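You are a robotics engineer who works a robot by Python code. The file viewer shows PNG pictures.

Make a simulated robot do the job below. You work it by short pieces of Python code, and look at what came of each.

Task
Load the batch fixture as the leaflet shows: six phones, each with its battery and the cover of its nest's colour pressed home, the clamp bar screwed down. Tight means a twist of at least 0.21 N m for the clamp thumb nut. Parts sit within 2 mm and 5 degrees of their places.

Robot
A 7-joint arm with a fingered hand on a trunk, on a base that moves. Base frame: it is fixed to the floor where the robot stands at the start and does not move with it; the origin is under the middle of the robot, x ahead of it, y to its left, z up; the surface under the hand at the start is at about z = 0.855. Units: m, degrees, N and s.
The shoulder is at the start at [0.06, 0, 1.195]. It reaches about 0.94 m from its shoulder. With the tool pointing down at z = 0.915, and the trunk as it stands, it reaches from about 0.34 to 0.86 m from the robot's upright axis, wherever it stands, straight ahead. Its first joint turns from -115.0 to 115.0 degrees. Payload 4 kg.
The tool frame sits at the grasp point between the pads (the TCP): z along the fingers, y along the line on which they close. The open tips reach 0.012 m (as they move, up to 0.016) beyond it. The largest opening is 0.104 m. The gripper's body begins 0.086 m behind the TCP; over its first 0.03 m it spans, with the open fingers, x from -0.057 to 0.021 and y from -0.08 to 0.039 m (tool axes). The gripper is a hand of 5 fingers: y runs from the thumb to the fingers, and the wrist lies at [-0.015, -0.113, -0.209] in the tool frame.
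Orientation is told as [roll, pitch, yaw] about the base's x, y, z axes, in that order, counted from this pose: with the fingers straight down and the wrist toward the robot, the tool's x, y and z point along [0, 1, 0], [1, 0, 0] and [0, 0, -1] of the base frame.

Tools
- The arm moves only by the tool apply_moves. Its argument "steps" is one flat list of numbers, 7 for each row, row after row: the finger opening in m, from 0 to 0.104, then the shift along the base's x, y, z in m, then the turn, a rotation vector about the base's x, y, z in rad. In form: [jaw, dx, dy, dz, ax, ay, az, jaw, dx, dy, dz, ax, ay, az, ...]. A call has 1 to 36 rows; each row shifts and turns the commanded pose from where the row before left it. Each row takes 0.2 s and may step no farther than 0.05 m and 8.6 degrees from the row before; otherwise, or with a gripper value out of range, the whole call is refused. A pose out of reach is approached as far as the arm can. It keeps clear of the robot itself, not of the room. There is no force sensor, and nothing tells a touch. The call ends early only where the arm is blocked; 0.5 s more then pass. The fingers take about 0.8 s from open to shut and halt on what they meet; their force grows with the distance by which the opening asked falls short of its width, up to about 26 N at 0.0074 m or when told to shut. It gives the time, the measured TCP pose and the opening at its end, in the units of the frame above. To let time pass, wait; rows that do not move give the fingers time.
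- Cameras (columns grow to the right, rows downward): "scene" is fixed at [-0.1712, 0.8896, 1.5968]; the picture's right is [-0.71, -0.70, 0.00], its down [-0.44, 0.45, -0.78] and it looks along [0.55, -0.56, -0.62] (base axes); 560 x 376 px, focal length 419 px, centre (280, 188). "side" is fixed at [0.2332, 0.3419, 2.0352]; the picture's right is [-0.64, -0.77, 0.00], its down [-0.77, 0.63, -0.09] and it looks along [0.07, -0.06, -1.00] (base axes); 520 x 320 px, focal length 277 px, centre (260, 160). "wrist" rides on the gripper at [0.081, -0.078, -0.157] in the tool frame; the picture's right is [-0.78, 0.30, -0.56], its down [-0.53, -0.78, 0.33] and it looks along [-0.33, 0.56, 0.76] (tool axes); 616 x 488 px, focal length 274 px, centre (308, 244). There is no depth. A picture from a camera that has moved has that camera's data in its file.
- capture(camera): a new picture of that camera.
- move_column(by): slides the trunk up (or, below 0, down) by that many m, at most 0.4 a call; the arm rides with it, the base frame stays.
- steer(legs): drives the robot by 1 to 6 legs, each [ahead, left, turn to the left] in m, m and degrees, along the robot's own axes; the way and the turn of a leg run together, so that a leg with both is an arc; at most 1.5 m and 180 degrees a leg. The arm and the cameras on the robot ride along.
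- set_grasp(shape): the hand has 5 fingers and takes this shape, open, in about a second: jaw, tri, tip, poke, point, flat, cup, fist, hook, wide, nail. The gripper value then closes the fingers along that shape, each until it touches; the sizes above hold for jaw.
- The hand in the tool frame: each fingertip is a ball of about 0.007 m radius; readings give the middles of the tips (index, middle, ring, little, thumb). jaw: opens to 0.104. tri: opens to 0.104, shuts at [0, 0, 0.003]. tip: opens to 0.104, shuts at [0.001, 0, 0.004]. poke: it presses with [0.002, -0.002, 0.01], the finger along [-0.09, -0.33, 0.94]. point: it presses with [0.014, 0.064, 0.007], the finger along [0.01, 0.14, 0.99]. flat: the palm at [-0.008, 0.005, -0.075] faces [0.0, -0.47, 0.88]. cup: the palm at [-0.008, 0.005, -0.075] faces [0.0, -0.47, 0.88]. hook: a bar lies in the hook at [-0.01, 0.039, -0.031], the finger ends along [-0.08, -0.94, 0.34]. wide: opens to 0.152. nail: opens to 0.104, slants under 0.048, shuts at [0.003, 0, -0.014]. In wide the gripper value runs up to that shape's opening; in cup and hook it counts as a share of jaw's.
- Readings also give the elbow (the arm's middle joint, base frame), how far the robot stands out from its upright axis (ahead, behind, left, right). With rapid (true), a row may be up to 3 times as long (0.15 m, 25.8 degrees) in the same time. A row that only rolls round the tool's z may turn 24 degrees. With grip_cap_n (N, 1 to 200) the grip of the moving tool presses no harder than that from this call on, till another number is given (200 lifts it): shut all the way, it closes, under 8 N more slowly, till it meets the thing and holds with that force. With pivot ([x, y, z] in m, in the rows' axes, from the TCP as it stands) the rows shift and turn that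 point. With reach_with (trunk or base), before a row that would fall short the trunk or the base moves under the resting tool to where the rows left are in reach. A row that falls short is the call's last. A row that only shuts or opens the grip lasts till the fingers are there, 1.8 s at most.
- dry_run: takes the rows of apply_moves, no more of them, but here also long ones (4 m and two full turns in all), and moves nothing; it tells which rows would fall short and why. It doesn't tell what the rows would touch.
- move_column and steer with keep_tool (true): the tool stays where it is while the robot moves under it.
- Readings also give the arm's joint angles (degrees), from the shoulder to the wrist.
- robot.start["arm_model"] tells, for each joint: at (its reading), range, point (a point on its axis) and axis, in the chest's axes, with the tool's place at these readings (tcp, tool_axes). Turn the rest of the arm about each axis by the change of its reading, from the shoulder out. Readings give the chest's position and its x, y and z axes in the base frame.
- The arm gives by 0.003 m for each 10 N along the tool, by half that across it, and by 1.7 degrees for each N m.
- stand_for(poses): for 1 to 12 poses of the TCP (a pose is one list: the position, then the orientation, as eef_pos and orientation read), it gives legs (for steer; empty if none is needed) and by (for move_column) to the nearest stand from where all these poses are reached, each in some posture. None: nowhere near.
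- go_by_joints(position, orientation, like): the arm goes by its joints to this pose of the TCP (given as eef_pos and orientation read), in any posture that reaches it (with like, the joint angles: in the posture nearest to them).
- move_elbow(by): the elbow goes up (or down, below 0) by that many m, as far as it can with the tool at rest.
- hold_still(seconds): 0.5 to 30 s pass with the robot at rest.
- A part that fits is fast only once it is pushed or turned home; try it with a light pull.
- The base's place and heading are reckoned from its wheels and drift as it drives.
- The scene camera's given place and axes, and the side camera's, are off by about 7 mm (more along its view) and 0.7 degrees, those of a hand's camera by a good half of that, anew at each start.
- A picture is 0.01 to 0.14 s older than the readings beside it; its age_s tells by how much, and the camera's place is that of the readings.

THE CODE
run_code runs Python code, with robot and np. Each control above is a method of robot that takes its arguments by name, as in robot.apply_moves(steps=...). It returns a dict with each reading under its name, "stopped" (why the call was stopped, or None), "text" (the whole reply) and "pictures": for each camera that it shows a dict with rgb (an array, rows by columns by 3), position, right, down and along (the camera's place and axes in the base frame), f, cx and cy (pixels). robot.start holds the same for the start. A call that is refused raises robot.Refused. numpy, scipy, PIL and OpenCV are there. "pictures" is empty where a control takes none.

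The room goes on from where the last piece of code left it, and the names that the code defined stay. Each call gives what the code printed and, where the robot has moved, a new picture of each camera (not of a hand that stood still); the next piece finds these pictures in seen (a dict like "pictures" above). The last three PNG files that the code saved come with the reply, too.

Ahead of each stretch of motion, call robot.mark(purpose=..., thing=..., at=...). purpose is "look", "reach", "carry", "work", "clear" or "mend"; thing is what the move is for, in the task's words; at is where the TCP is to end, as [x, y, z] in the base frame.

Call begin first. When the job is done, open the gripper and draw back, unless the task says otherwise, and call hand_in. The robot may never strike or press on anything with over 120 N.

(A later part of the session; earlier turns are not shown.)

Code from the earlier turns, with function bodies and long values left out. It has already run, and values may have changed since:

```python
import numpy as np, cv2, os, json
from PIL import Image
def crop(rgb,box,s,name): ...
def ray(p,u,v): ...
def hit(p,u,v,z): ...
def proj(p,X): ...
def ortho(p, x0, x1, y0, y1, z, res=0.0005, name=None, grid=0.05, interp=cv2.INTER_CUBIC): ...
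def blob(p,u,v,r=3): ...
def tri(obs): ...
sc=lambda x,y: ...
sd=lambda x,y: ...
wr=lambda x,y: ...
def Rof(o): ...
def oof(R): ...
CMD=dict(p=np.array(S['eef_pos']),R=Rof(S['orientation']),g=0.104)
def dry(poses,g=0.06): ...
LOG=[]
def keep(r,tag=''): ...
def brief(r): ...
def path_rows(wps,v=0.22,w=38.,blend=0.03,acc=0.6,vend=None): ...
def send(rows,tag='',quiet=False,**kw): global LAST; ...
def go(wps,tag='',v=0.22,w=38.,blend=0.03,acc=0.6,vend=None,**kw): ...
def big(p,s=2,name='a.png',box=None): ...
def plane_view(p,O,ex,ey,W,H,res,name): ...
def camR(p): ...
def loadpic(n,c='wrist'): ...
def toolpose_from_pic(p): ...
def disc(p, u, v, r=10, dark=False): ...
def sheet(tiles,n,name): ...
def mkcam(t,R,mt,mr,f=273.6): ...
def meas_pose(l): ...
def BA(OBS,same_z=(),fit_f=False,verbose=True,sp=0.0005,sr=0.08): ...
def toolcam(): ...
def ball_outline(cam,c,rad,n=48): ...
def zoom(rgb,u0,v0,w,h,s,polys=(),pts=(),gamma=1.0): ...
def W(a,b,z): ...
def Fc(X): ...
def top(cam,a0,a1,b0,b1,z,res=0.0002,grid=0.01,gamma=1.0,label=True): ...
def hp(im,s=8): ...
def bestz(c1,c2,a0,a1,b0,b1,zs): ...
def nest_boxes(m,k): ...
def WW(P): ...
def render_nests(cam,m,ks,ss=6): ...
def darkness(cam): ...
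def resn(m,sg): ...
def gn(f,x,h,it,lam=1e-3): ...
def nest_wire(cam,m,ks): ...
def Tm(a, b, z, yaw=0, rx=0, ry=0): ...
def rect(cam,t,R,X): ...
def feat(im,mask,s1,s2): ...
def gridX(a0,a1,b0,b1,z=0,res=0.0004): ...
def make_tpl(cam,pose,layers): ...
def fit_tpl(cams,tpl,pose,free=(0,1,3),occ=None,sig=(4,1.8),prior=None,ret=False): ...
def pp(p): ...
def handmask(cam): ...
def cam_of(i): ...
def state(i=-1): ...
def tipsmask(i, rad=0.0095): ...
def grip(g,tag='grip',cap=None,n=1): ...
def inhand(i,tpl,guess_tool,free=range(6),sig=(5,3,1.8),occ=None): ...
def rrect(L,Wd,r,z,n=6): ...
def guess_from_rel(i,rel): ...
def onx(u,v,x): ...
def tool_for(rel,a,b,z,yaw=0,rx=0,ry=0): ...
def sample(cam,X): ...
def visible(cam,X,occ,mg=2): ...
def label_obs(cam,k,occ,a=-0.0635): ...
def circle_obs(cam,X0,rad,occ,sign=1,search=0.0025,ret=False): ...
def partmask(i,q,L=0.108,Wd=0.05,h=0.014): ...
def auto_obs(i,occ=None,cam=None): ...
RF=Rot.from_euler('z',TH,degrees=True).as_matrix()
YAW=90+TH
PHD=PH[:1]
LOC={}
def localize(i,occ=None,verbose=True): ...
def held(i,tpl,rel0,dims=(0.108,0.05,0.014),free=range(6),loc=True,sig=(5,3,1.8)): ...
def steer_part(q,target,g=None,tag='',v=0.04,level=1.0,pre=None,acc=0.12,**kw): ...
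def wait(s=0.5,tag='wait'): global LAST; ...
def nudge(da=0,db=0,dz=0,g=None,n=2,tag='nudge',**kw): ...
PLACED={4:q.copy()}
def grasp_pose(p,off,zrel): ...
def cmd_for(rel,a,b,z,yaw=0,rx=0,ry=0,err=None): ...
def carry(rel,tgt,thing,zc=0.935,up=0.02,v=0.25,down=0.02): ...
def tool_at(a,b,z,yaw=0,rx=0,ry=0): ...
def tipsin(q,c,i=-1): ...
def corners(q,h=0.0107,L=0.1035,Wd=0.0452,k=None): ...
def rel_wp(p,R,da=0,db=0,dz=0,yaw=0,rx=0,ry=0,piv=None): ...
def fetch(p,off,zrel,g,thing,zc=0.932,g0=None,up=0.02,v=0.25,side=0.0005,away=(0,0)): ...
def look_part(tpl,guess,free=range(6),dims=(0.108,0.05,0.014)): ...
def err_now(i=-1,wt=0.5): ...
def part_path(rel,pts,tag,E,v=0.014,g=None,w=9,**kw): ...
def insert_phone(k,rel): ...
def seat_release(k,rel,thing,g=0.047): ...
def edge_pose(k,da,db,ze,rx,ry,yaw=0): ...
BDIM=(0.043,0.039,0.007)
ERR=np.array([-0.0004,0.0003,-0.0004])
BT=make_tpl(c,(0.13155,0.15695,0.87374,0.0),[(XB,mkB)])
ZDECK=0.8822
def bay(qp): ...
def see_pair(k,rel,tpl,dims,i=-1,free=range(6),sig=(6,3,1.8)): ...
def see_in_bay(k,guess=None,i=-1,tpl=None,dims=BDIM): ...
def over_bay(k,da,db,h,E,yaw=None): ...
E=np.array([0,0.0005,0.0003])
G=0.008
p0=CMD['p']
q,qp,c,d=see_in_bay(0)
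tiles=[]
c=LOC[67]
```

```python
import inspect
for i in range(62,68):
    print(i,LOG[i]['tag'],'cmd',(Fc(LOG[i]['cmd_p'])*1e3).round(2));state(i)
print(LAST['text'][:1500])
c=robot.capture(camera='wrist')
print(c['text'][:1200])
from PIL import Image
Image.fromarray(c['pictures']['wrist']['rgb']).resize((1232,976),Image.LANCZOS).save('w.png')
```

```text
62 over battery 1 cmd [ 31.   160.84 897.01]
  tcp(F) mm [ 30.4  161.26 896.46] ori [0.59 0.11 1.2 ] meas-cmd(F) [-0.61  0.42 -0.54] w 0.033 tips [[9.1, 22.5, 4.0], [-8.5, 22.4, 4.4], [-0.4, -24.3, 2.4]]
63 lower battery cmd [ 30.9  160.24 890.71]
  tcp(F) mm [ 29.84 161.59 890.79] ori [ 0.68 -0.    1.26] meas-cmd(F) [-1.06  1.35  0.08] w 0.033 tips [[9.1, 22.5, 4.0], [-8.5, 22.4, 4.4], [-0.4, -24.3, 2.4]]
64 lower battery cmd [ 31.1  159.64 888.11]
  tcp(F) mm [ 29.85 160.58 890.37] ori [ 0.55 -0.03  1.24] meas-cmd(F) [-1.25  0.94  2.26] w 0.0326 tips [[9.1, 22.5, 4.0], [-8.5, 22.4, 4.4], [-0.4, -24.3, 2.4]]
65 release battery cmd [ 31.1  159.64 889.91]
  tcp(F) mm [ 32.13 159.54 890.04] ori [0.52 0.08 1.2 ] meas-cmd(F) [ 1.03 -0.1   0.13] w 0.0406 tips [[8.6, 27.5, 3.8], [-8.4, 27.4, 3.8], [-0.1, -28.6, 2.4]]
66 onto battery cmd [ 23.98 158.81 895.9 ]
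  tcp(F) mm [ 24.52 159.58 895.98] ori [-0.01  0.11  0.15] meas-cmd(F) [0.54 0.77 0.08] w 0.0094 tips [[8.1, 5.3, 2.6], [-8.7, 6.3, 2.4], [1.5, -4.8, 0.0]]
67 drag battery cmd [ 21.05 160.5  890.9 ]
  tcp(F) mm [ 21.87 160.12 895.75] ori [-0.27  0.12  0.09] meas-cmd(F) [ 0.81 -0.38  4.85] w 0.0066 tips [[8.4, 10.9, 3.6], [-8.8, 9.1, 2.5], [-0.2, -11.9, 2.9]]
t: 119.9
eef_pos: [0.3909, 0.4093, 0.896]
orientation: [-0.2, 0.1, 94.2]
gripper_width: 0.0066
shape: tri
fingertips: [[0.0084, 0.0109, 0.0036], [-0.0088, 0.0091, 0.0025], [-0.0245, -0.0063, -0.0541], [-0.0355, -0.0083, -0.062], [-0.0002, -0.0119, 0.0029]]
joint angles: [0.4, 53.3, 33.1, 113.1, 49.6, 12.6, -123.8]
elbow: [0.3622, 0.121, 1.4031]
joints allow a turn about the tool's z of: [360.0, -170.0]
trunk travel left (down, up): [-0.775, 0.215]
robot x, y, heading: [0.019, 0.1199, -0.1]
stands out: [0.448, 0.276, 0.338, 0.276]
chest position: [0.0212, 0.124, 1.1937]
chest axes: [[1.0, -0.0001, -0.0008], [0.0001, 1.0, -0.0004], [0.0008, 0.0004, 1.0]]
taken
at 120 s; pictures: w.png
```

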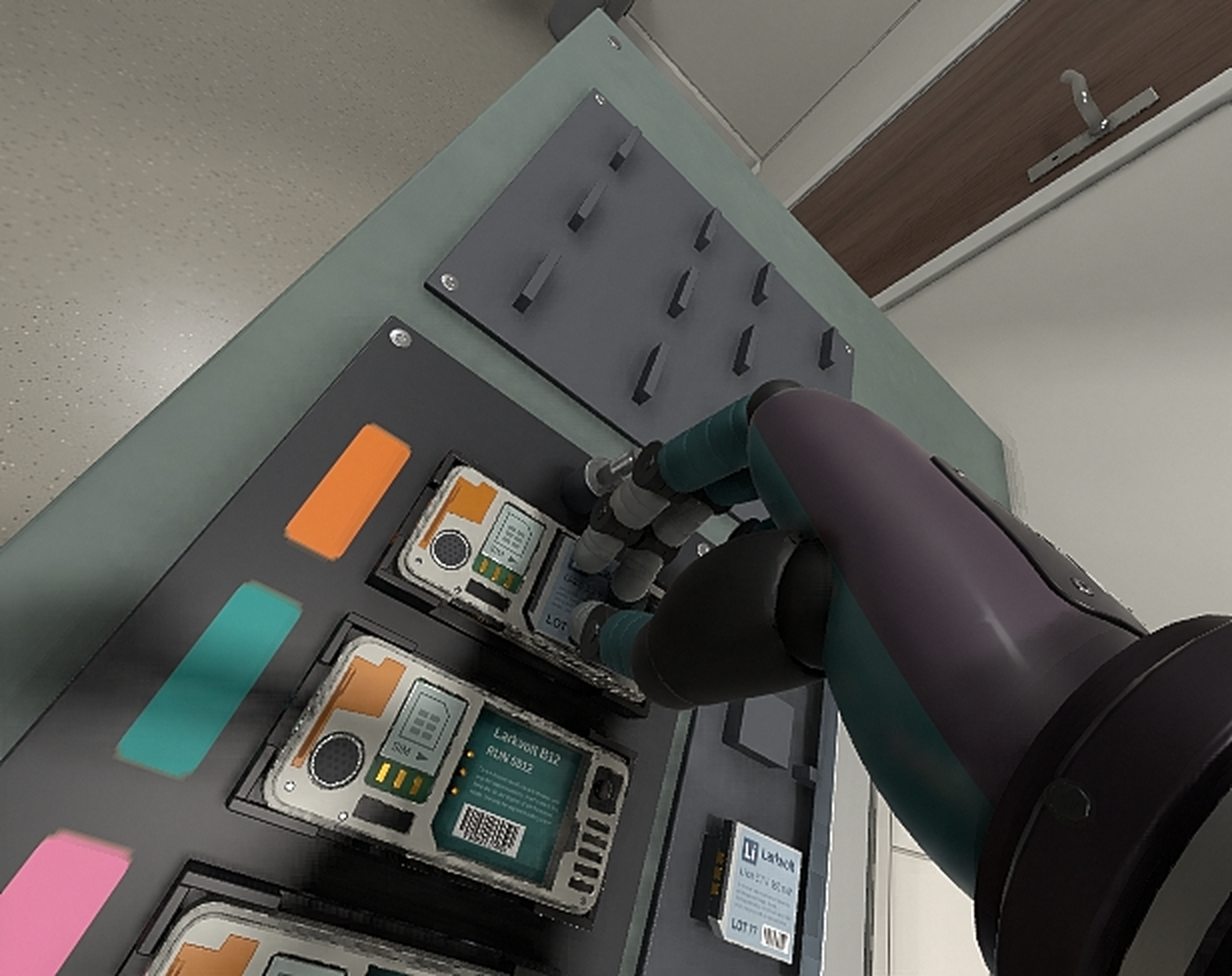

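```python
q,qp,c,d=see_in_bay(0)
print(pp(q))
tipsin(q,c)
for dz in (0,0.002,0.004,0.006):
    b=bay(PLACED[0]);g=np.r_[b[0],b[1],ZDECK+dz,b[3],0,0]
    q2,s=fit_tpl(c,BT,g,free=(0,1,3),occ=tipsmask(-1),sig=(5,3,1.8));print(dz,pp(q2),s,((q2[:3]-b[:3])*1e3).round(2))
b=bay(PLACED[0]);g=np.r_[b[0],b[1],ZDECK,b[3],0,0]
im=zoom(c['rgb'],235,240,100,100,10,gamma=0.75)
Image.fromarray(im).save('z.png')
```

```text
loc 67 ['L0', 'L1', 'fx_nl', 'ph_nr'] rms 0.15 shift(F) [0.18 0.23 0.01] [-0.01 -0.    0.08] true-cmd(F) [ 0.99 -0.15  4.86]
  battery off bay [ 4.59  4.63 -9.32] yaw 2.54 rx 5.76 ry 1.41 score 0.93 | phone a 10.26 b 159.67 z 882.15 yaw 0.24 rx 0.00 ry 0.00 0.96
a 27.39 b 164.36 z 872.83 yaw 2.78 rx 5.76 ry 1.41
  tips in part frame [[-13.9, 9.4, 18.1], [3.2, 7.0, 19.9], [-6.4, -13.6, 21.4]]
0 a 24.04 b 159.93 z 882.20 yaw 0.56 rx 0.00 ry 0.00 0.9350317 [1.23 0.2  0.05]
0.002 a 23.27 b 159.02 z 884.20 yaw 0.54 rx 0.00 ry 0.00 0.9349129 [ 0.46 -0.71  2.05]
0.004 a 22.49 b 158.09 z 886.20 yaw 0.47 rx 0.00 ry 0.00 0.9263381 [-0.31 -1.64  4.05]
0.006 a 21.71 b 157.58 z 888.20 yaw 0.53 rx 0.00 ry 0.00 0.8898065 [-1.1  -2.15  6.05]
at 120 s; pictures: z.png
```

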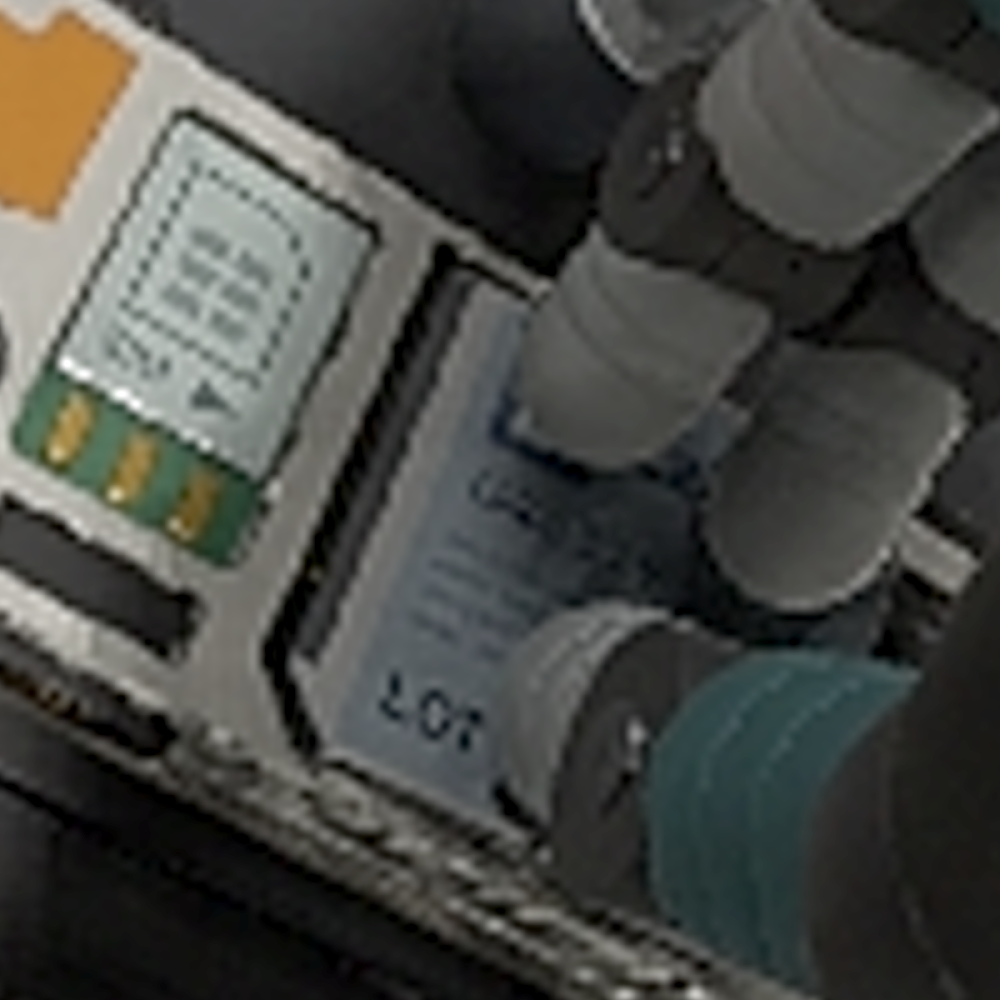

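```python
cw=robot.capture(camera='wrist')['pictures']['wrist']
print(np.array(cw['position'])-np.array(LOG[67]['pic']['position']))
cs=robot.capture(camera='scene')['pictures']['scene'];cd=robot.capture(camera='side')['pictures']['side']
X=W(0.02,0.17,0.89)
u=proj(cs,X);print(u)
acc=np.mean([robot.capture(camera='scene')['pictures']['scene']['rgb'].astype(float) for _ in range(6)],0).astype(np.uint8)
Image.fromarray(zoom(acc,u[0]-40,u[1]-40,80,70,12,gamma=0.7)).save('s.png')
ims=[]
for i in (65,66,67):
    cc=cam_of(i);u=proj(cc,W(0.0228,0.1597,0.883));ims.append(zoom(LOG[i]['pic']['rgb'],u[0]-50,u[1]-65,100,110,6,gamma=0.7))
Image.fromarray(np.hstack(ims)).save('z.png')
```

```text
[0. 0. 0.]
[250.7307 228.5068]
at 120 s; pictures: s.png, z.png
```

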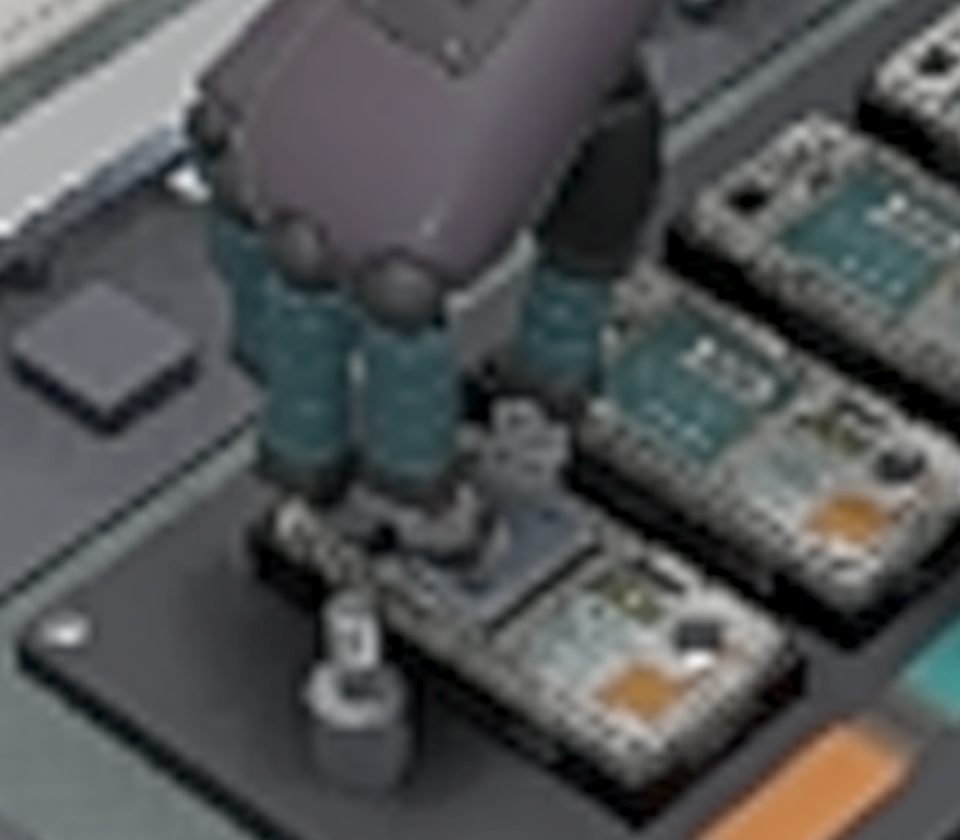

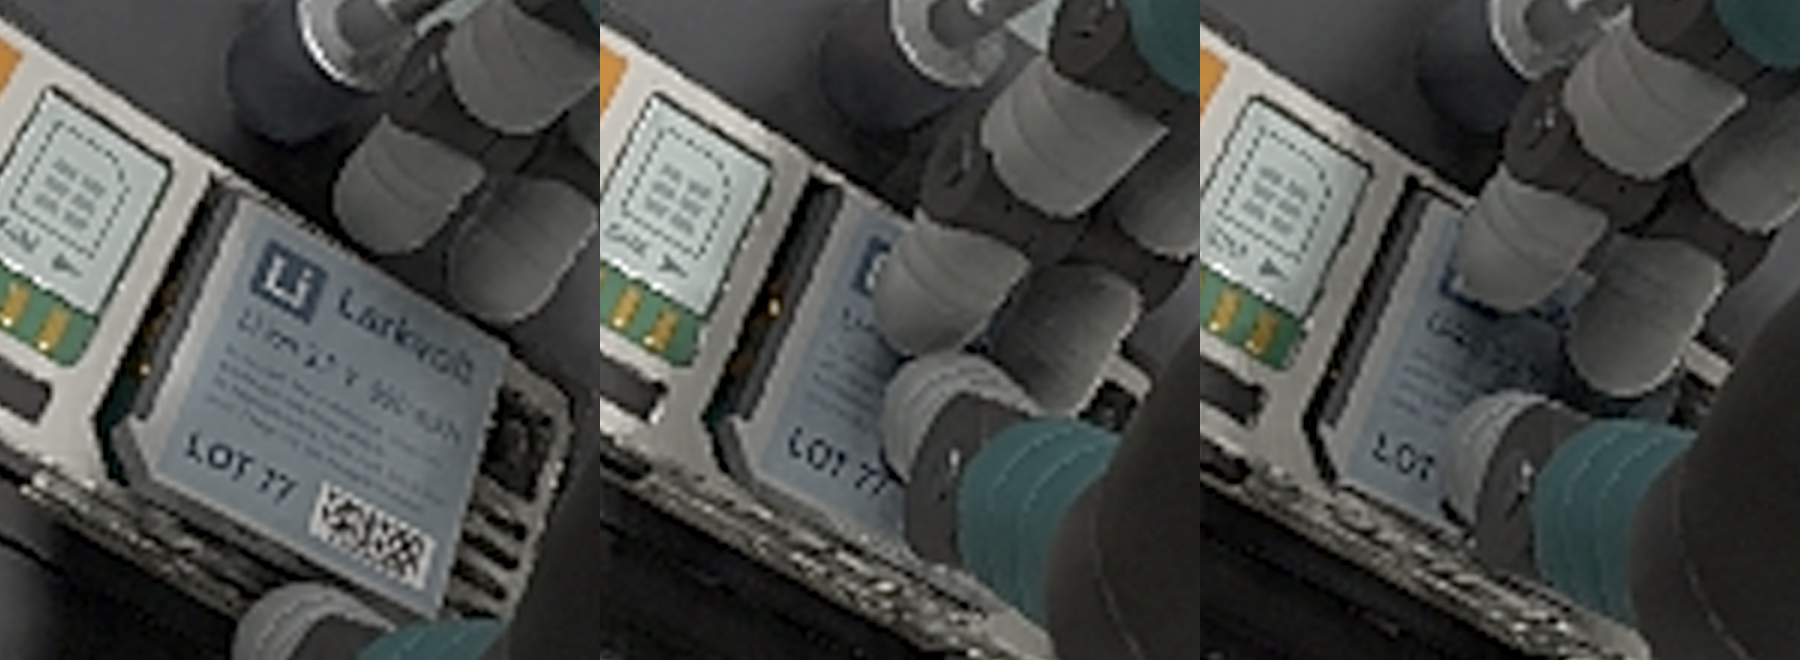

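```python
b=bay(PLACED[0])
robot.mark(purpose='work',thing='press battery 1 home',at=list(W(b[0],b[1],0.89)))
r=send([[0.0,*(RF@[0.0005,0,0.004]),0,0,0],[0.0,0,0,0,0,0,0],[0.0,0,0,0,0,0,0]],'tips together',grip_cap_n=20);state()
r=nudge(0,0,-4,n=2,tag='press battery');state()
```

```text
# 68 tips together t 121.2 pos [0.3904, 0.4093, 0.8962] ori [-0.1, 0.2, 94.2] w 0.0001 stopped None | cmd [0.3905 0.4091 0.8949] [ 0.    0.   94.11] q [0.4, 53.1, 33.0, 113.3, 49.5, 12.9, -123.6]
  tcp(F) mm [ 21.92 160.7  896.42] ori [-0.1   0.21  0.11] meas-cmd(F) [0.37 0.2  1.52] w 0.0001 tips [[7.2, 4.5, 3.6], [-9.9, 3.0, 2.2], [-0.2, 0.0, 1.0]]
# 69 press battery t 122.2 pos [0.3908, 0.4087, 0.8938] ori [0.0, 0.0, 94.5] w 0.0001 stopped None | cmd [0.3905 0.4091 0.8909] [ 0.    0.   94.11] q [0.5, 53.6, 33.2, 113.0, 49.3, 12.7, -123.8]
  tcp(F) mm [ 21.86 160.5  893.94] ori [-0.07  0.    0.37] meas-cmd(F) [ 0.31 -0.01  3.04] w 0.0001 tips [[7.2, 4.5, 3.6], [-10.3, 2.3, 1.5], [-0.2, 0.0, 1.0]]
at 122 s; pictures: scene, wrist, side
```

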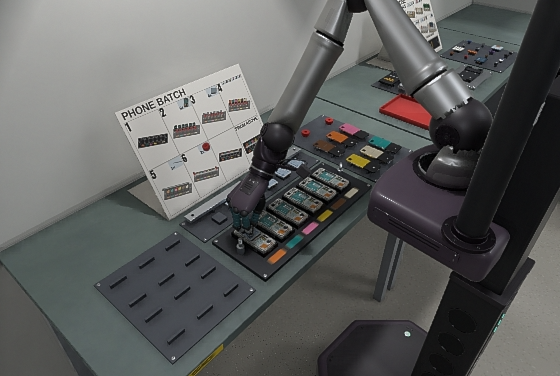

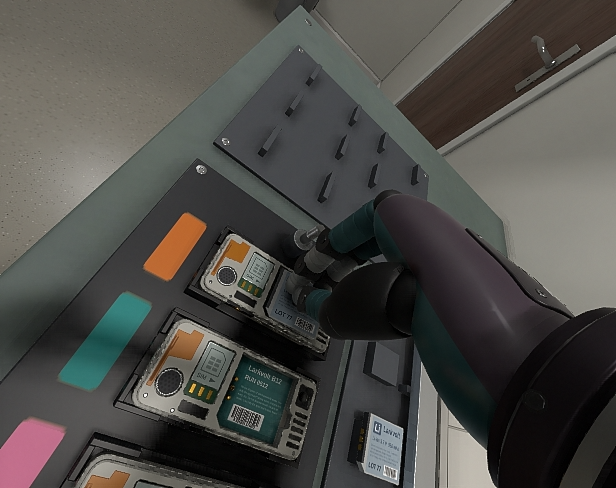

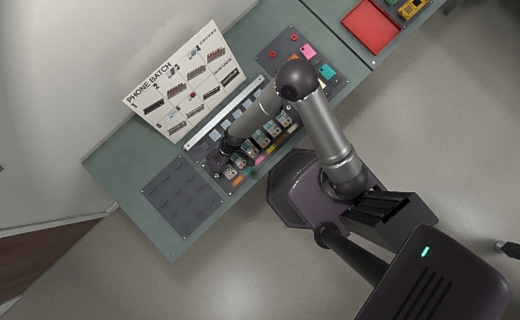

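```python
def bat_scan(k,i=-1,dzs=(0,0.002)):
    b=bay(PLACED[k]);g=np.r_[b[0],b[1],ZDECK,b[3],0,0];c=localize(i,partmask(i,g,*BDIM))
    p0=PLACED[k].copy();p0[2]=ZDECK;p0[4:]=0
    qp,sp=fit_tpl(c,PHD,p0,free=(0,1,2,3),occ=tipsmask(i)|partmask(i,g,BDIM[0]+0.002,BDIM[1]+0.002,BDIM[2]));b=bay(qp)
    for dz in dzs:
        q2,s=fit_tpl(c,BT,g+[0,0,dz,0,0,0],free=(0,1,3),occ=tipsmask(i),sig=(5,3,1.8));print('  dz',dz,'off',((q2[:2]-b[:2])*1e3).round(2),'yaw %.2f'%(q2[3]-qp[3]),'s %.3f'%s,'phone',pp(qp))
for i in (67,68,69): bat_scan(0,i)
ims=[]
for i in (67,68,69):
    cc=cam_of(i);u=proj(cc,W(0.0228,0.1597,0.883));ims.append(zoom(LOG[i]['pic']['rgb'],u[0]-50,u[1]-65,100,110,6,gamma=0.7))
Image.fromarray(np.hstack(ims)).save('z.png')
```

```text
loc 67 ['L0', 'L1', 'fx_nl', 'ph_nr'] rms 0.15 shift(F) [0.18 0.23 0.01] [-0.01 -0.    0.08] true-cmd(F) [ 0.99 -0.15  4.86]
  dz 0 off [1.21 0.1 ] yaw 0.29 s 0.935 phone a 10.28 b 159.76 z 881.97 yaw 0.27 rx 0.00 ry 0.00
  dz 0.002 off [ 0.44 -0.81] yaw 0.27 s 0.935 phone a 10.28 b 159.76 z 881.97 yaw 0.27 rx 0.00 ry 0.00
  loc 68 ['L0', 'L1', 'fx_nl', 'ph_nr'] rms 0.13 shift(F) [-0.48 -0.26 -0.16] [-0.01 -0.    0.15] true-cmd(F) [-0.11 -0.07  1.36]
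  dz 0 off [2.38 1.02] yaw 0.91 s 0.859 phone a 10.38 b 159.63 z 882.29 yaw 0.18 rx 0.00 ry 0.00
  dz 0.002 off [1.6  0.26] yaw 0.83 s 0.871 phone a 10.38 b 159.63 z 882.29 yaw 0.18 rx 0.00 ry 0.00
  loc 69 ['L0', 'L1', 'fx_nl', 'ph_nr'] rms 0.15 shift(F) [-0.46  0.56  0.31] [-0.    0.   -0.07] true-cmd(F) [-0.15  0.56  3.35]
  dz 0 off [0.27 0.91] yaw 6.33 s 0.752 phone a 10.60 b 159.61 z 881.89 yaw 0.11 rx 0.00 ry 0.00
  dz 0.002 off [ 0.57 -0.61] yaw 1.03 s 0.836 phone a 10.60 b 159.61 z 881.89 yaw 0.11 rx 0.00 ry 0.00
at 122 s; pictures: z.png
```

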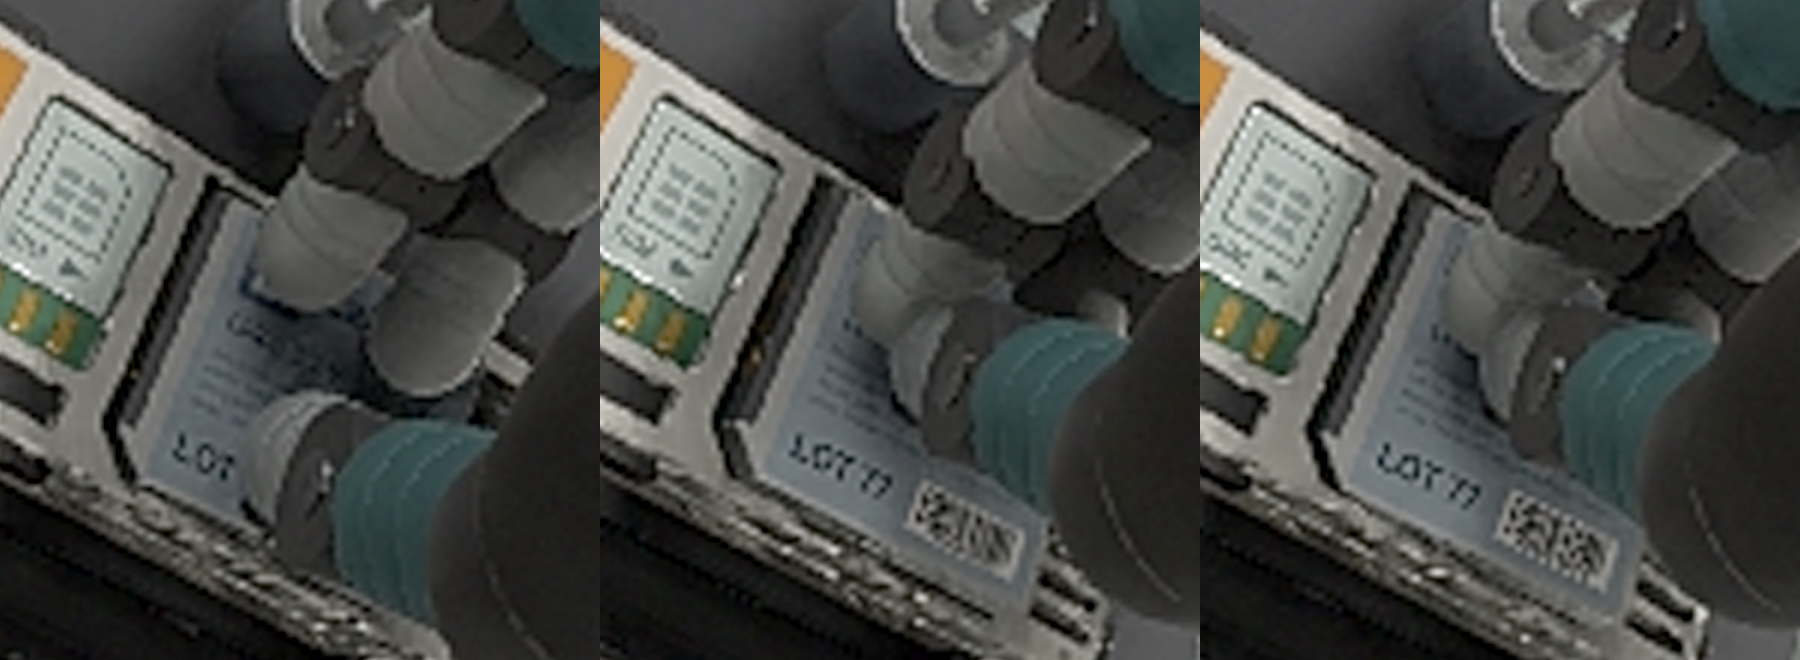

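```python
r=nudge(0,0,-3.5,n=2,tag='press battery');state();bat_scan(0)
r=nudge(0,0,-2.5,n=1,tag='press battery');state();bat_scan(0)
ims=[]
for i in (69,70,71):
    cc=cam_of(i);u=proj(cc,W(0.0228,0.1597,0.883));ims.append(zoom(LOG[i]['pic']['rgb'],u[0]-50,u[1]-65,100,110,6,gamma=0.7))
Image.fromarray(np.hstack(ims)).save('z.png')
```

```text
# 70 press battery t 123.1 pos [0.3906, 0.409, 0.8935] ori [0.0, -0.2, 94.4] w 0.0001 stopped None | cmd [0.3905 0.4091 0.8874] [ 0.    0.   94.11] q [0.8, 53.9, 33.6, 113.1, 49.3, 12.4, -124.1]
  tcp(F) mm [ 21.45 161.04 893.49] ori [-0.07 -0.24  0.3 ] meas-cmd(F) [-0.1   0.54  6.09] w 0.0001 tips [[7.5, 4.3, 3.1], [-10.3, 2.3, 1.5], [-0.2, 0.0, 1.0]]
  loc 70 ['L0', 'L1', 'fx_nl', 'ph_nr'] rms 0.15 shift(F) [-0.3   0.32  0.23] [-0.01  0.    0.04] true-cmd(F) [-0.4   0.86  6.31]
  dz 0 off [1.19 0.27] yaw 0.96 s 0.832 phone a 10.46 b 159.51 z 881.85 yaw 0.08 rx 0.00 ry 0.00
  dz 0.002 off [ 0.4  -0.72] yaw 0.82 s 0.832 phone a 10.46 b 159.51 z 881.85 yaw 0.08 rx 0.00 ry 0.00
# 71 press battery t 123.6 pos [0.3905, 0.4092, 0.8934] ori [-0.1, -0.2, 94.4] w 0.0001 stopped None | cmd [0.3905 0.4091 0.8849] [ 0.    0.   94.11] q [0.9, 54.0, 33.7, 113.0, 49.3, 12.3, -124.2]
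  tcp(F) mm [ 21.35 161.25 893.41] ori [-0.13 -0.28  0.3 ] meas-cmd(F) [-0.2   0.74  8.51] w 0.0001 tips [[7.5, 4.3, 3.1], [-10.3, 2.3, 1.5], [0.2, -0.2, 2.2]]
  loc 71 ['L0', 'L1', 'fx_nl', 'ph_nr'] rms 0.16 shift(F) [-0.24  0.27  0.52] [ 0.01  0.01 -0.  ] true-cmd(F) [-0.44  1.01  9.02]
  dz 0 off [0.41 1.03] yaw 6.00 s 0.778 phone a 10.50 b 159.37 z 882.19 yaw -0.04 rx 0.00 ry 0.00
  dz 0.002 off [ 0.53 -0.48] yaw 0.89 s 0.839 phone a 10.50 b 159.37 z 882.19 yaw -0.04 rx 0.00 ry 0.00
at 124 s; pictures: scene, wrist, side, z.png
```

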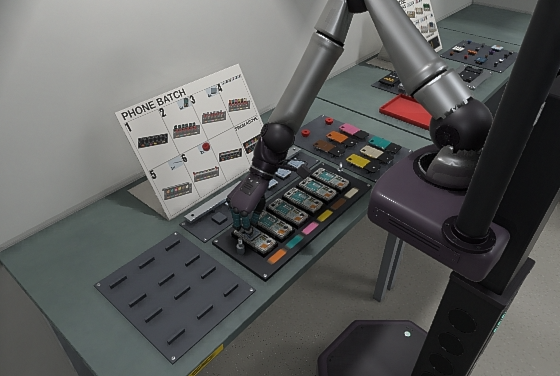

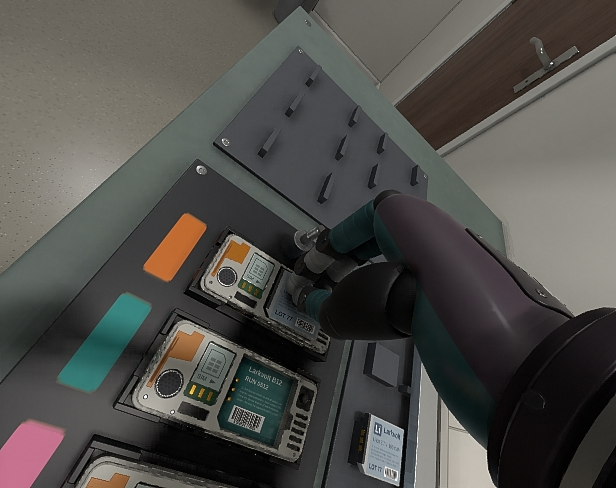

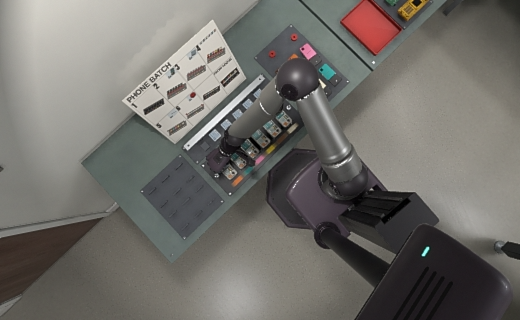

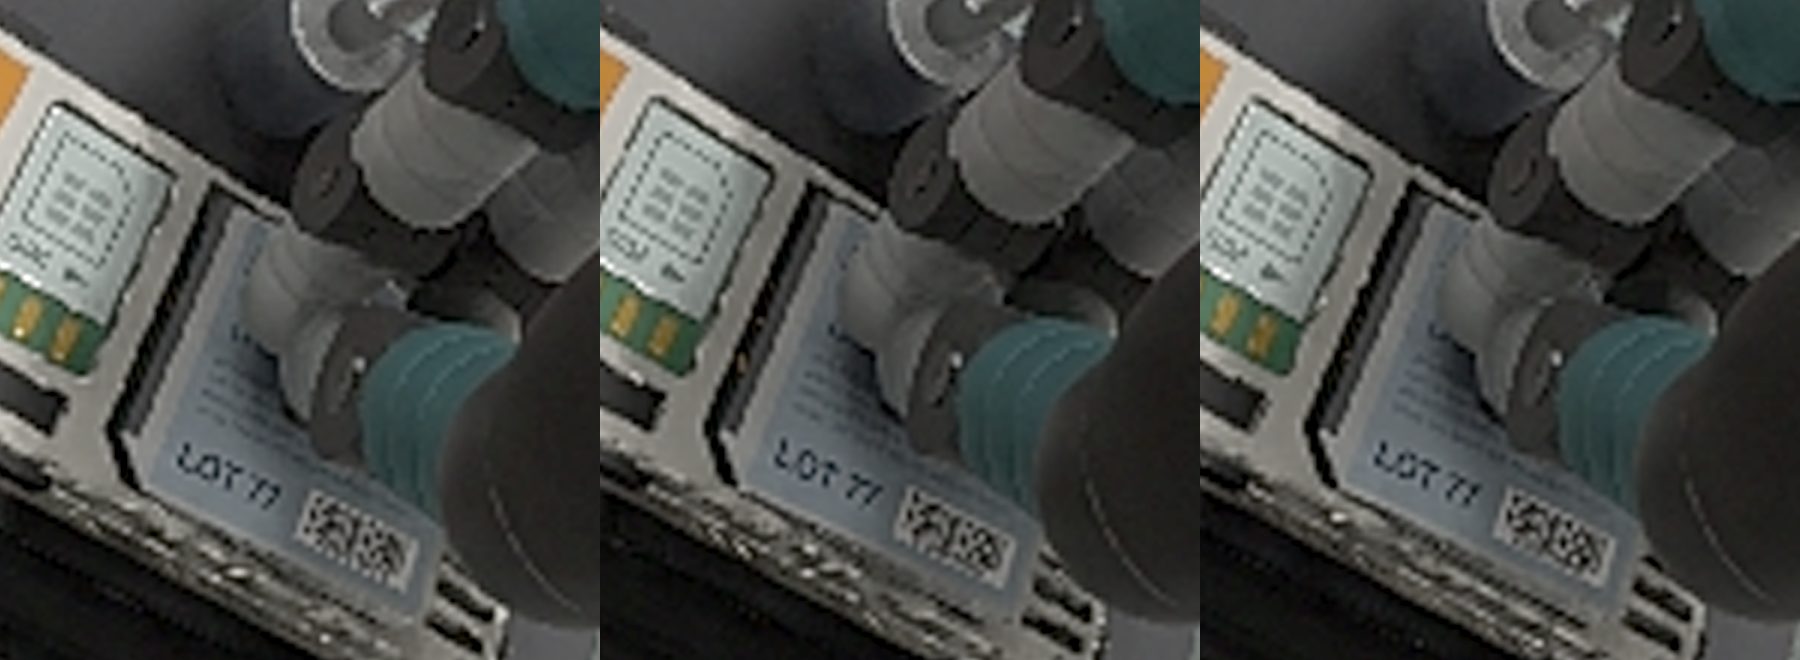

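```python
b=bay(PLACED[0])
def outline(im,P,a1,b1,res,col):
    P=np.array([Fc(x) for x in P]);uv=np.c_[(b1-P[:,1])/res-.5,(a1-P[:,0])/res-.5]
    cv2.polylines(im,[np.round(uv*16).astype(np.int32)],False,col,1,cv2.LINE_AA,4)
tiles=[]
for i in (60,69,71):
    cc=LOC.get(i) or localize(i)
    a0,a1,b0,b1=-0.012,0.066,0.130,0.190
    im=top(cc,a0,a1,b0,b1,ZDECK,res=0.0001,grid=0,gamma=0.7)
    t,R=Tm(b[0],b[1],ZDECK,b[3]);outline(im,t+rrect(0.0423,0.0383,0.0003,0)@R.T,a1,b1,0.0001,(255,0,0))
    tiles.append(im)
sheet(tiles,3,'z.png')
for i in (69,70,71):
    g=np.r_[b[0],b[1],ZDECK+0.002,b[3],0,0]
    q2,s=fit_tpl(LOC[i],BT,g,free=range(6),occ=tipsmask(i),sig=(5,3,1.8));print(pp(q2),s,((q2[:3]-b[:3])*1e3).round(2))
```

```text
a 24.03 b 158.71 z 885.36 yaw -0.33 rx -2.17 ry -8.33 0.8946814 [ 1.23 -1.01  3.21]
a 22.38 b 157.90 z 884.88 yaw 2.01 rx -10.08 ry -2.49 0.8111006 [-0.43 -1.82  2.73]
a 23.92 b 158.61 z 885.30 yaw -0.35 rx -2.52 ry -8.06 0.9105078 [ 1.11 -1.12  3.15]
at 124 s; pictures: z.png
```

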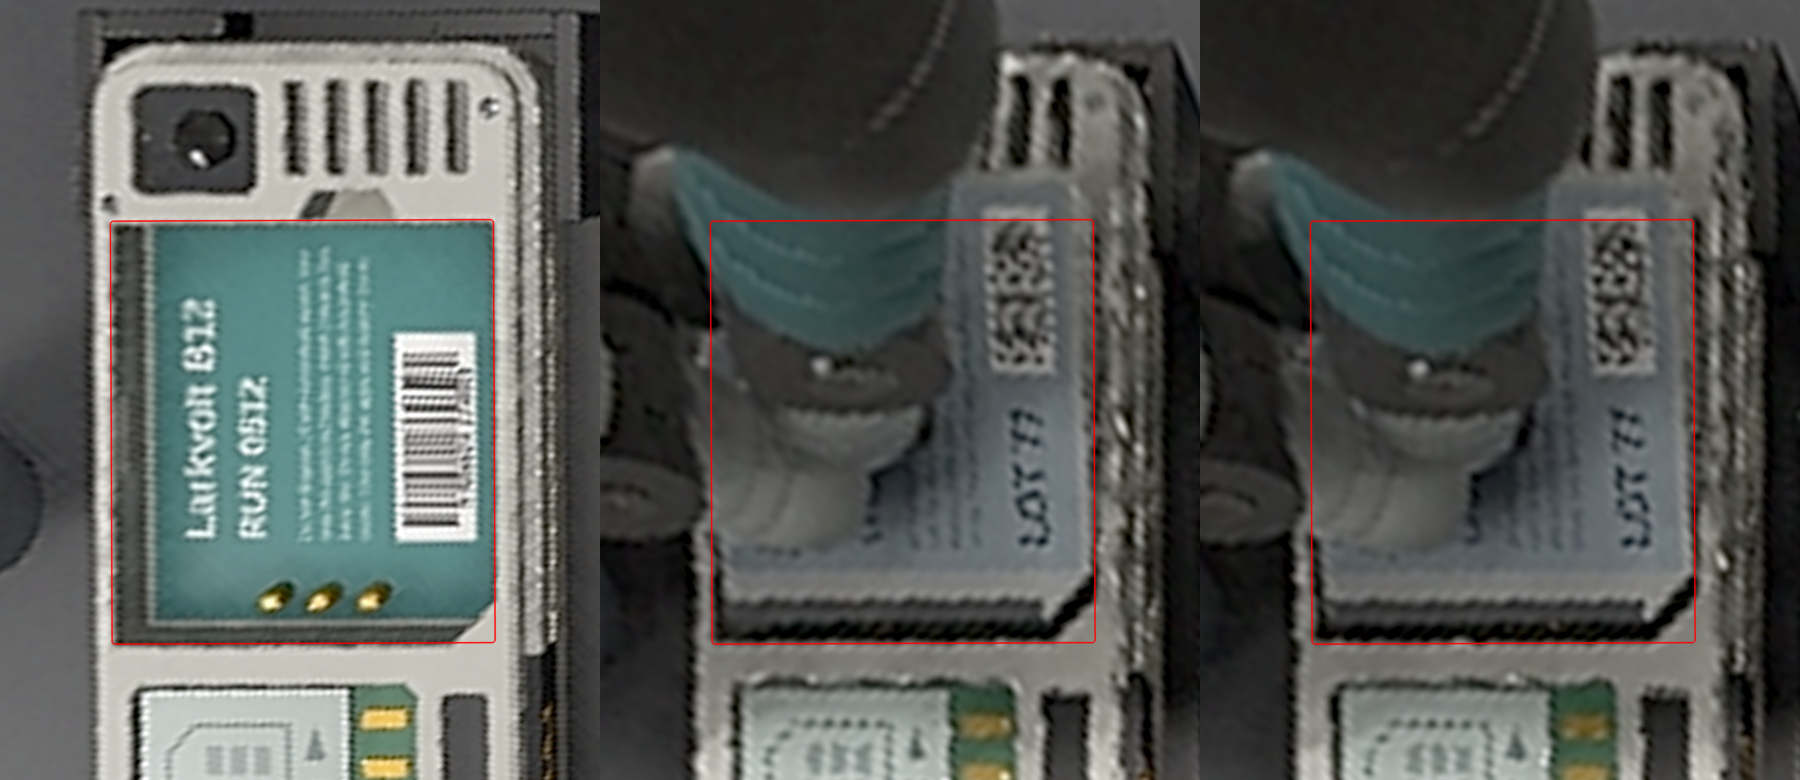

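```python
robot.mark(purpose='mend',thing='slide battery 1 into its bay',at=list(CMD['p']+RF@[-0.004,0,0.006]))
r=send([[0,0,0,0.0062,0,0,0],[0,*(RF@[-0.002,0,0]),0,0,0],[0,*(RF@[-0.002,0,0]),0,0,0]],'drag battery');state()
def bat6(k,i=-1,show=True):
    b=bay(PLACED[k]);g=np.r_[b[0],b[1],ZDECK,b[3],0,0];c=localize(i,partmask(i,g,*BDIM));i=i%len(LOG)
    p0=PLACED[k].copy();p0[2]=ZDECK;p0[4:]=0
    qp,sp=fit_tpl(c,PHD,p0,free=(0,1,3),occ=tipsmask(i)|partmask(i,g,BDIM[0]+0.002,BDIM[1]+0.002,BDIM[2]));b=bay(qp);res=[]
    for dz,ry,da in((0,0,0),(0.003,-8,0.001),(0.003,8,-0.001),(0.0055,0,0)):
        res.append(fit_tpl(c,BT,np.r_[b[0]+da,b[1],ZDECK+dz,b[3],0,ry],free=range(6),occ=tipsmask(i),sig=(5,3,1.8)))
    q,s=max(res,key=lambda x:x[1])
    print('  battery off',((q[:3]-b[:3])*1e3).round(2),'yaw %.2f rx %.2f ry %.2f s %.3f'%(q[3]-qp[3],q[4],q[5],s),'| phone',pp(qp),'%.2f'%sp)
    a0,a1,b0,b1=b[0]-0.034,b[0]+0.044,b[1]-0.03,b[1]+0.03
    im=top(c,a0,a1,b0,b1,ZDECK,res=0.0001,grid=0,gamma=0.7)
    t,R=Tm(b[0],b[1],ZDECK,b[3]);outline(im,t+rrect(0.0423,0.0383,0.0003,0)@R.T,a1,b1,0.0001,(255,0,0))
    if show: Image.fromarray(im).save('z.png')
    return q,qp,c,im
o=bat6(0)
```

```text
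# 72 drag battery t 124.8 pos [0.3877, 0.4085, 0.8937] ori [0.0, 0.0, 94.3] w 0.0001 stopped None | cmd [0.3865 0.4088 0.8911] [ 0.    0.   94.11] q [1.2, 53.8, 34.1, 113.7, 49.2, 11.7, -124.1]
  tcp(F) mm [ 19.14 159.72 893.32] ori [-0.1   0.02  0.24] meas-cmd(F) [ 1.59 -0.78  2.22] w 0.0001 tips [[6.8, 4.9, 3.5], [-10.3, 2.3, 1.5], [-0.8, -0.3, 0.8]]
  loc 72 ['L0', 'L1', 'fx_nl', 'ph_nr'] rms 0.14 shift(F) [-0.61  0.61  0.45] [0.   0.01 0.02] true-cmd(F) [ 0.98 -0.17  2.67]
  battery off [ 1.81 -0.47  0.97] yaw -1.52 rx -6.84 ry -11.35 s 0.861 | phone a 10.38 b 159.38 z 882.20 yaw 0.03 rx 0.00 ry 0.00 0.95
at 125 s; pictures: scene, wrist, side, z.png
```

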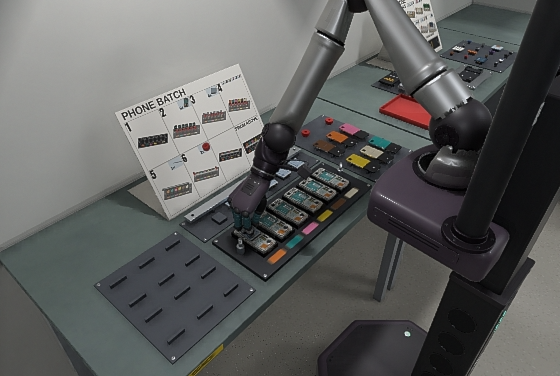

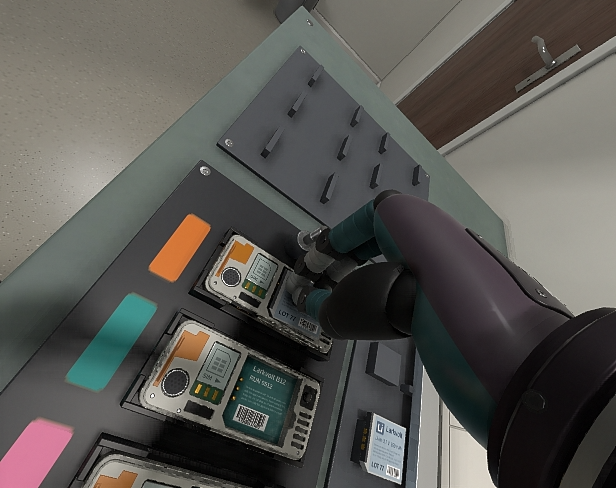

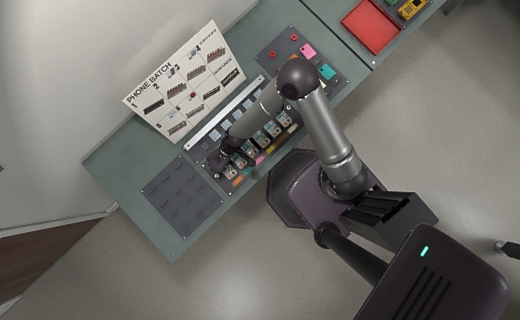

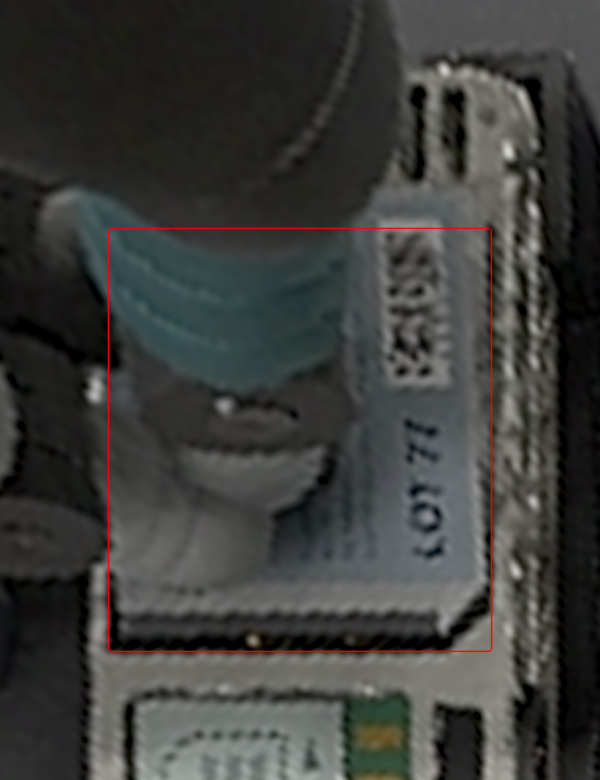

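```python
r=send([[0,*(RF@[-0.0015,0,0]),0,0,0],[0,*(RF@[-0.0015,0,0]),0,0,0]],'drag battery');state()
o=bat6(0)
```

```text
# 73 drag battery t 125.7 pos [0.3843, 0.4077, 0.8941] ori [0.0, 0.1, 94.3] w 0.0001 stopped None | cmd [0.3835 0.4086 0.8911] [ 0.    0.   94.11] q [1.5, 53.9, 34.5, 114.3, 49.3, 11.1, -124.2]
  tcp(F) mm [ 15.6  160.05 893.21] ori [-0.07  0.05  0.19] meas-cmd(F) [ 1.04 -0.45  2.11] w 0.0001 tips [[6.8, 4.9, 3.5], [-10.2, 2.2, 2.2], [-0.8, -0.3, 0.8]]
  loc 73 ['L0', 'L1', 'fx_nl', 'ph_nr'] rms 0.14 shift(F) [-0.29  0.33  0.16] [-0.01  0.    0.06] true-cmd(F) [ 0.75 -0.13  2.26]
  battery off [ 5.79  4.07 -8.98] yaw 1.48 rx -2.37 ry -10.03 s 0.813 | phone a 10.35 b 159.41 z 882.20 yaw 0.07 rx 0.00 ry 0.00 0.96
at 126 s; pictures: scene, wrist, side, z.png
```

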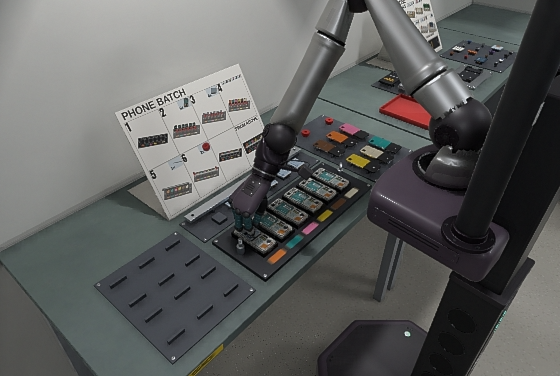

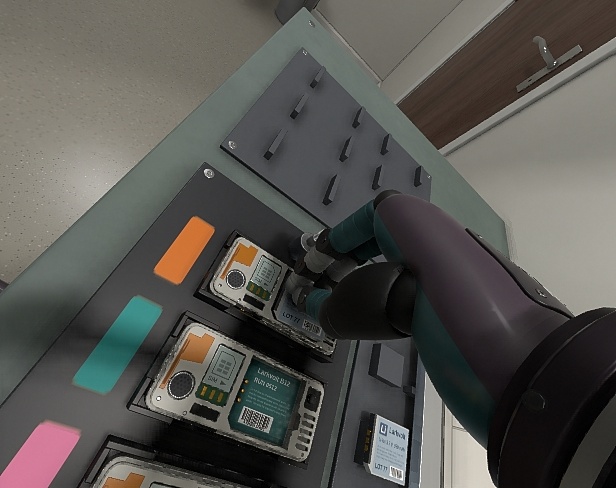

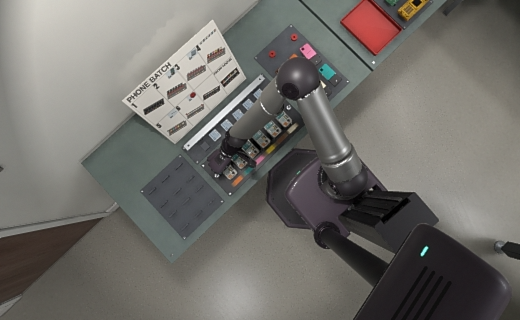

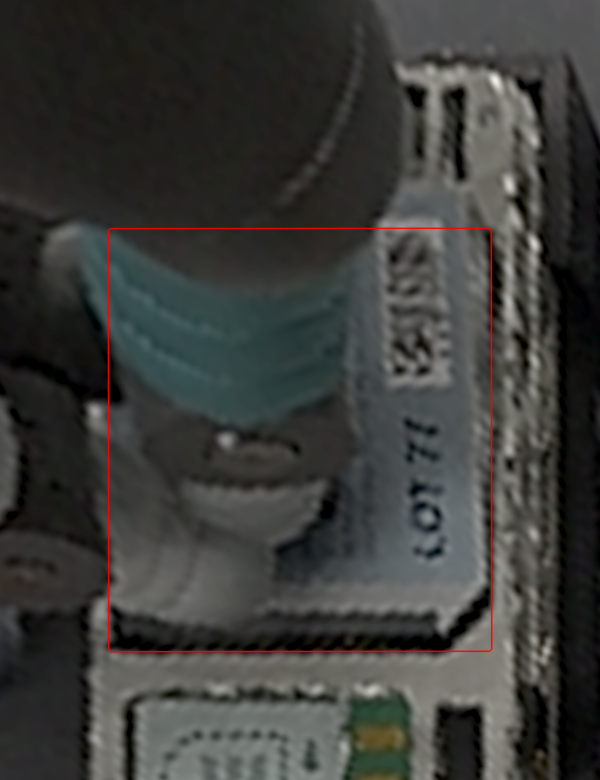

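```python
b=bay(PLACED[0]);R=Rof([0,0,YAW])
tgt=W(0.0615,b[1]-0.0045,0.8942)-RF@ERR
robot.mark(purpose='mend',thing='push battery 1 into its bay from its far end',at=list(tgt))
c0=CMD['p']
r=go([(c0+RF@[0.002,0,0.011],R,0.0),(np.r_[tgt[:2],0.904],R,0.0),(tgt,R,0.0)],'behind battery',v=0.12,acc=0.3,vend=0.15,blend=0.008);state()
o=bat6(0)
```

```text
# 74 behind battery t 127.3 pos [0.4317, 0.4042, 0.8961] ori [0.1, 0.1, 94.3] w 0.0001 stopped None | cmd [0.4311 0.4064 0.8946] [ 0.    0.   94.07] q [-2.2, 53.3, 27.5, 106.3, 45.1, 19.9, -118.9]
  tcp(F) mm [ 62.65 153.76 896.39] ori [-0.03  0.13  0.19] meas-cmd(F) [ 0.75 -1.17  1.79] w 0.0001 tips [[6.8, 4.9, 3.5], [-10.2, 2.2, 2.2], [-0.8, -0.3, 0.8]]
  loc 74 ['L0', 'fx_nl', 'ph_nr'] rms 0.15 shift(F) [-0.12  0.29 -0.54] [-0.01 -0.01  0.04] true-cmd(F) [ 0.63 -0.88  1.25]
  battery off [ 1.32 -0.42  4.95] yaw 0.04 rx -0.31 ry -4.33 s 0.929 | phone a 10.34 b 159.55 z 882.20 yaw 0.07 rx 0.00 ry 0.00 0.92
at 127 s; pictures: scene, wrist, side, z.png
```

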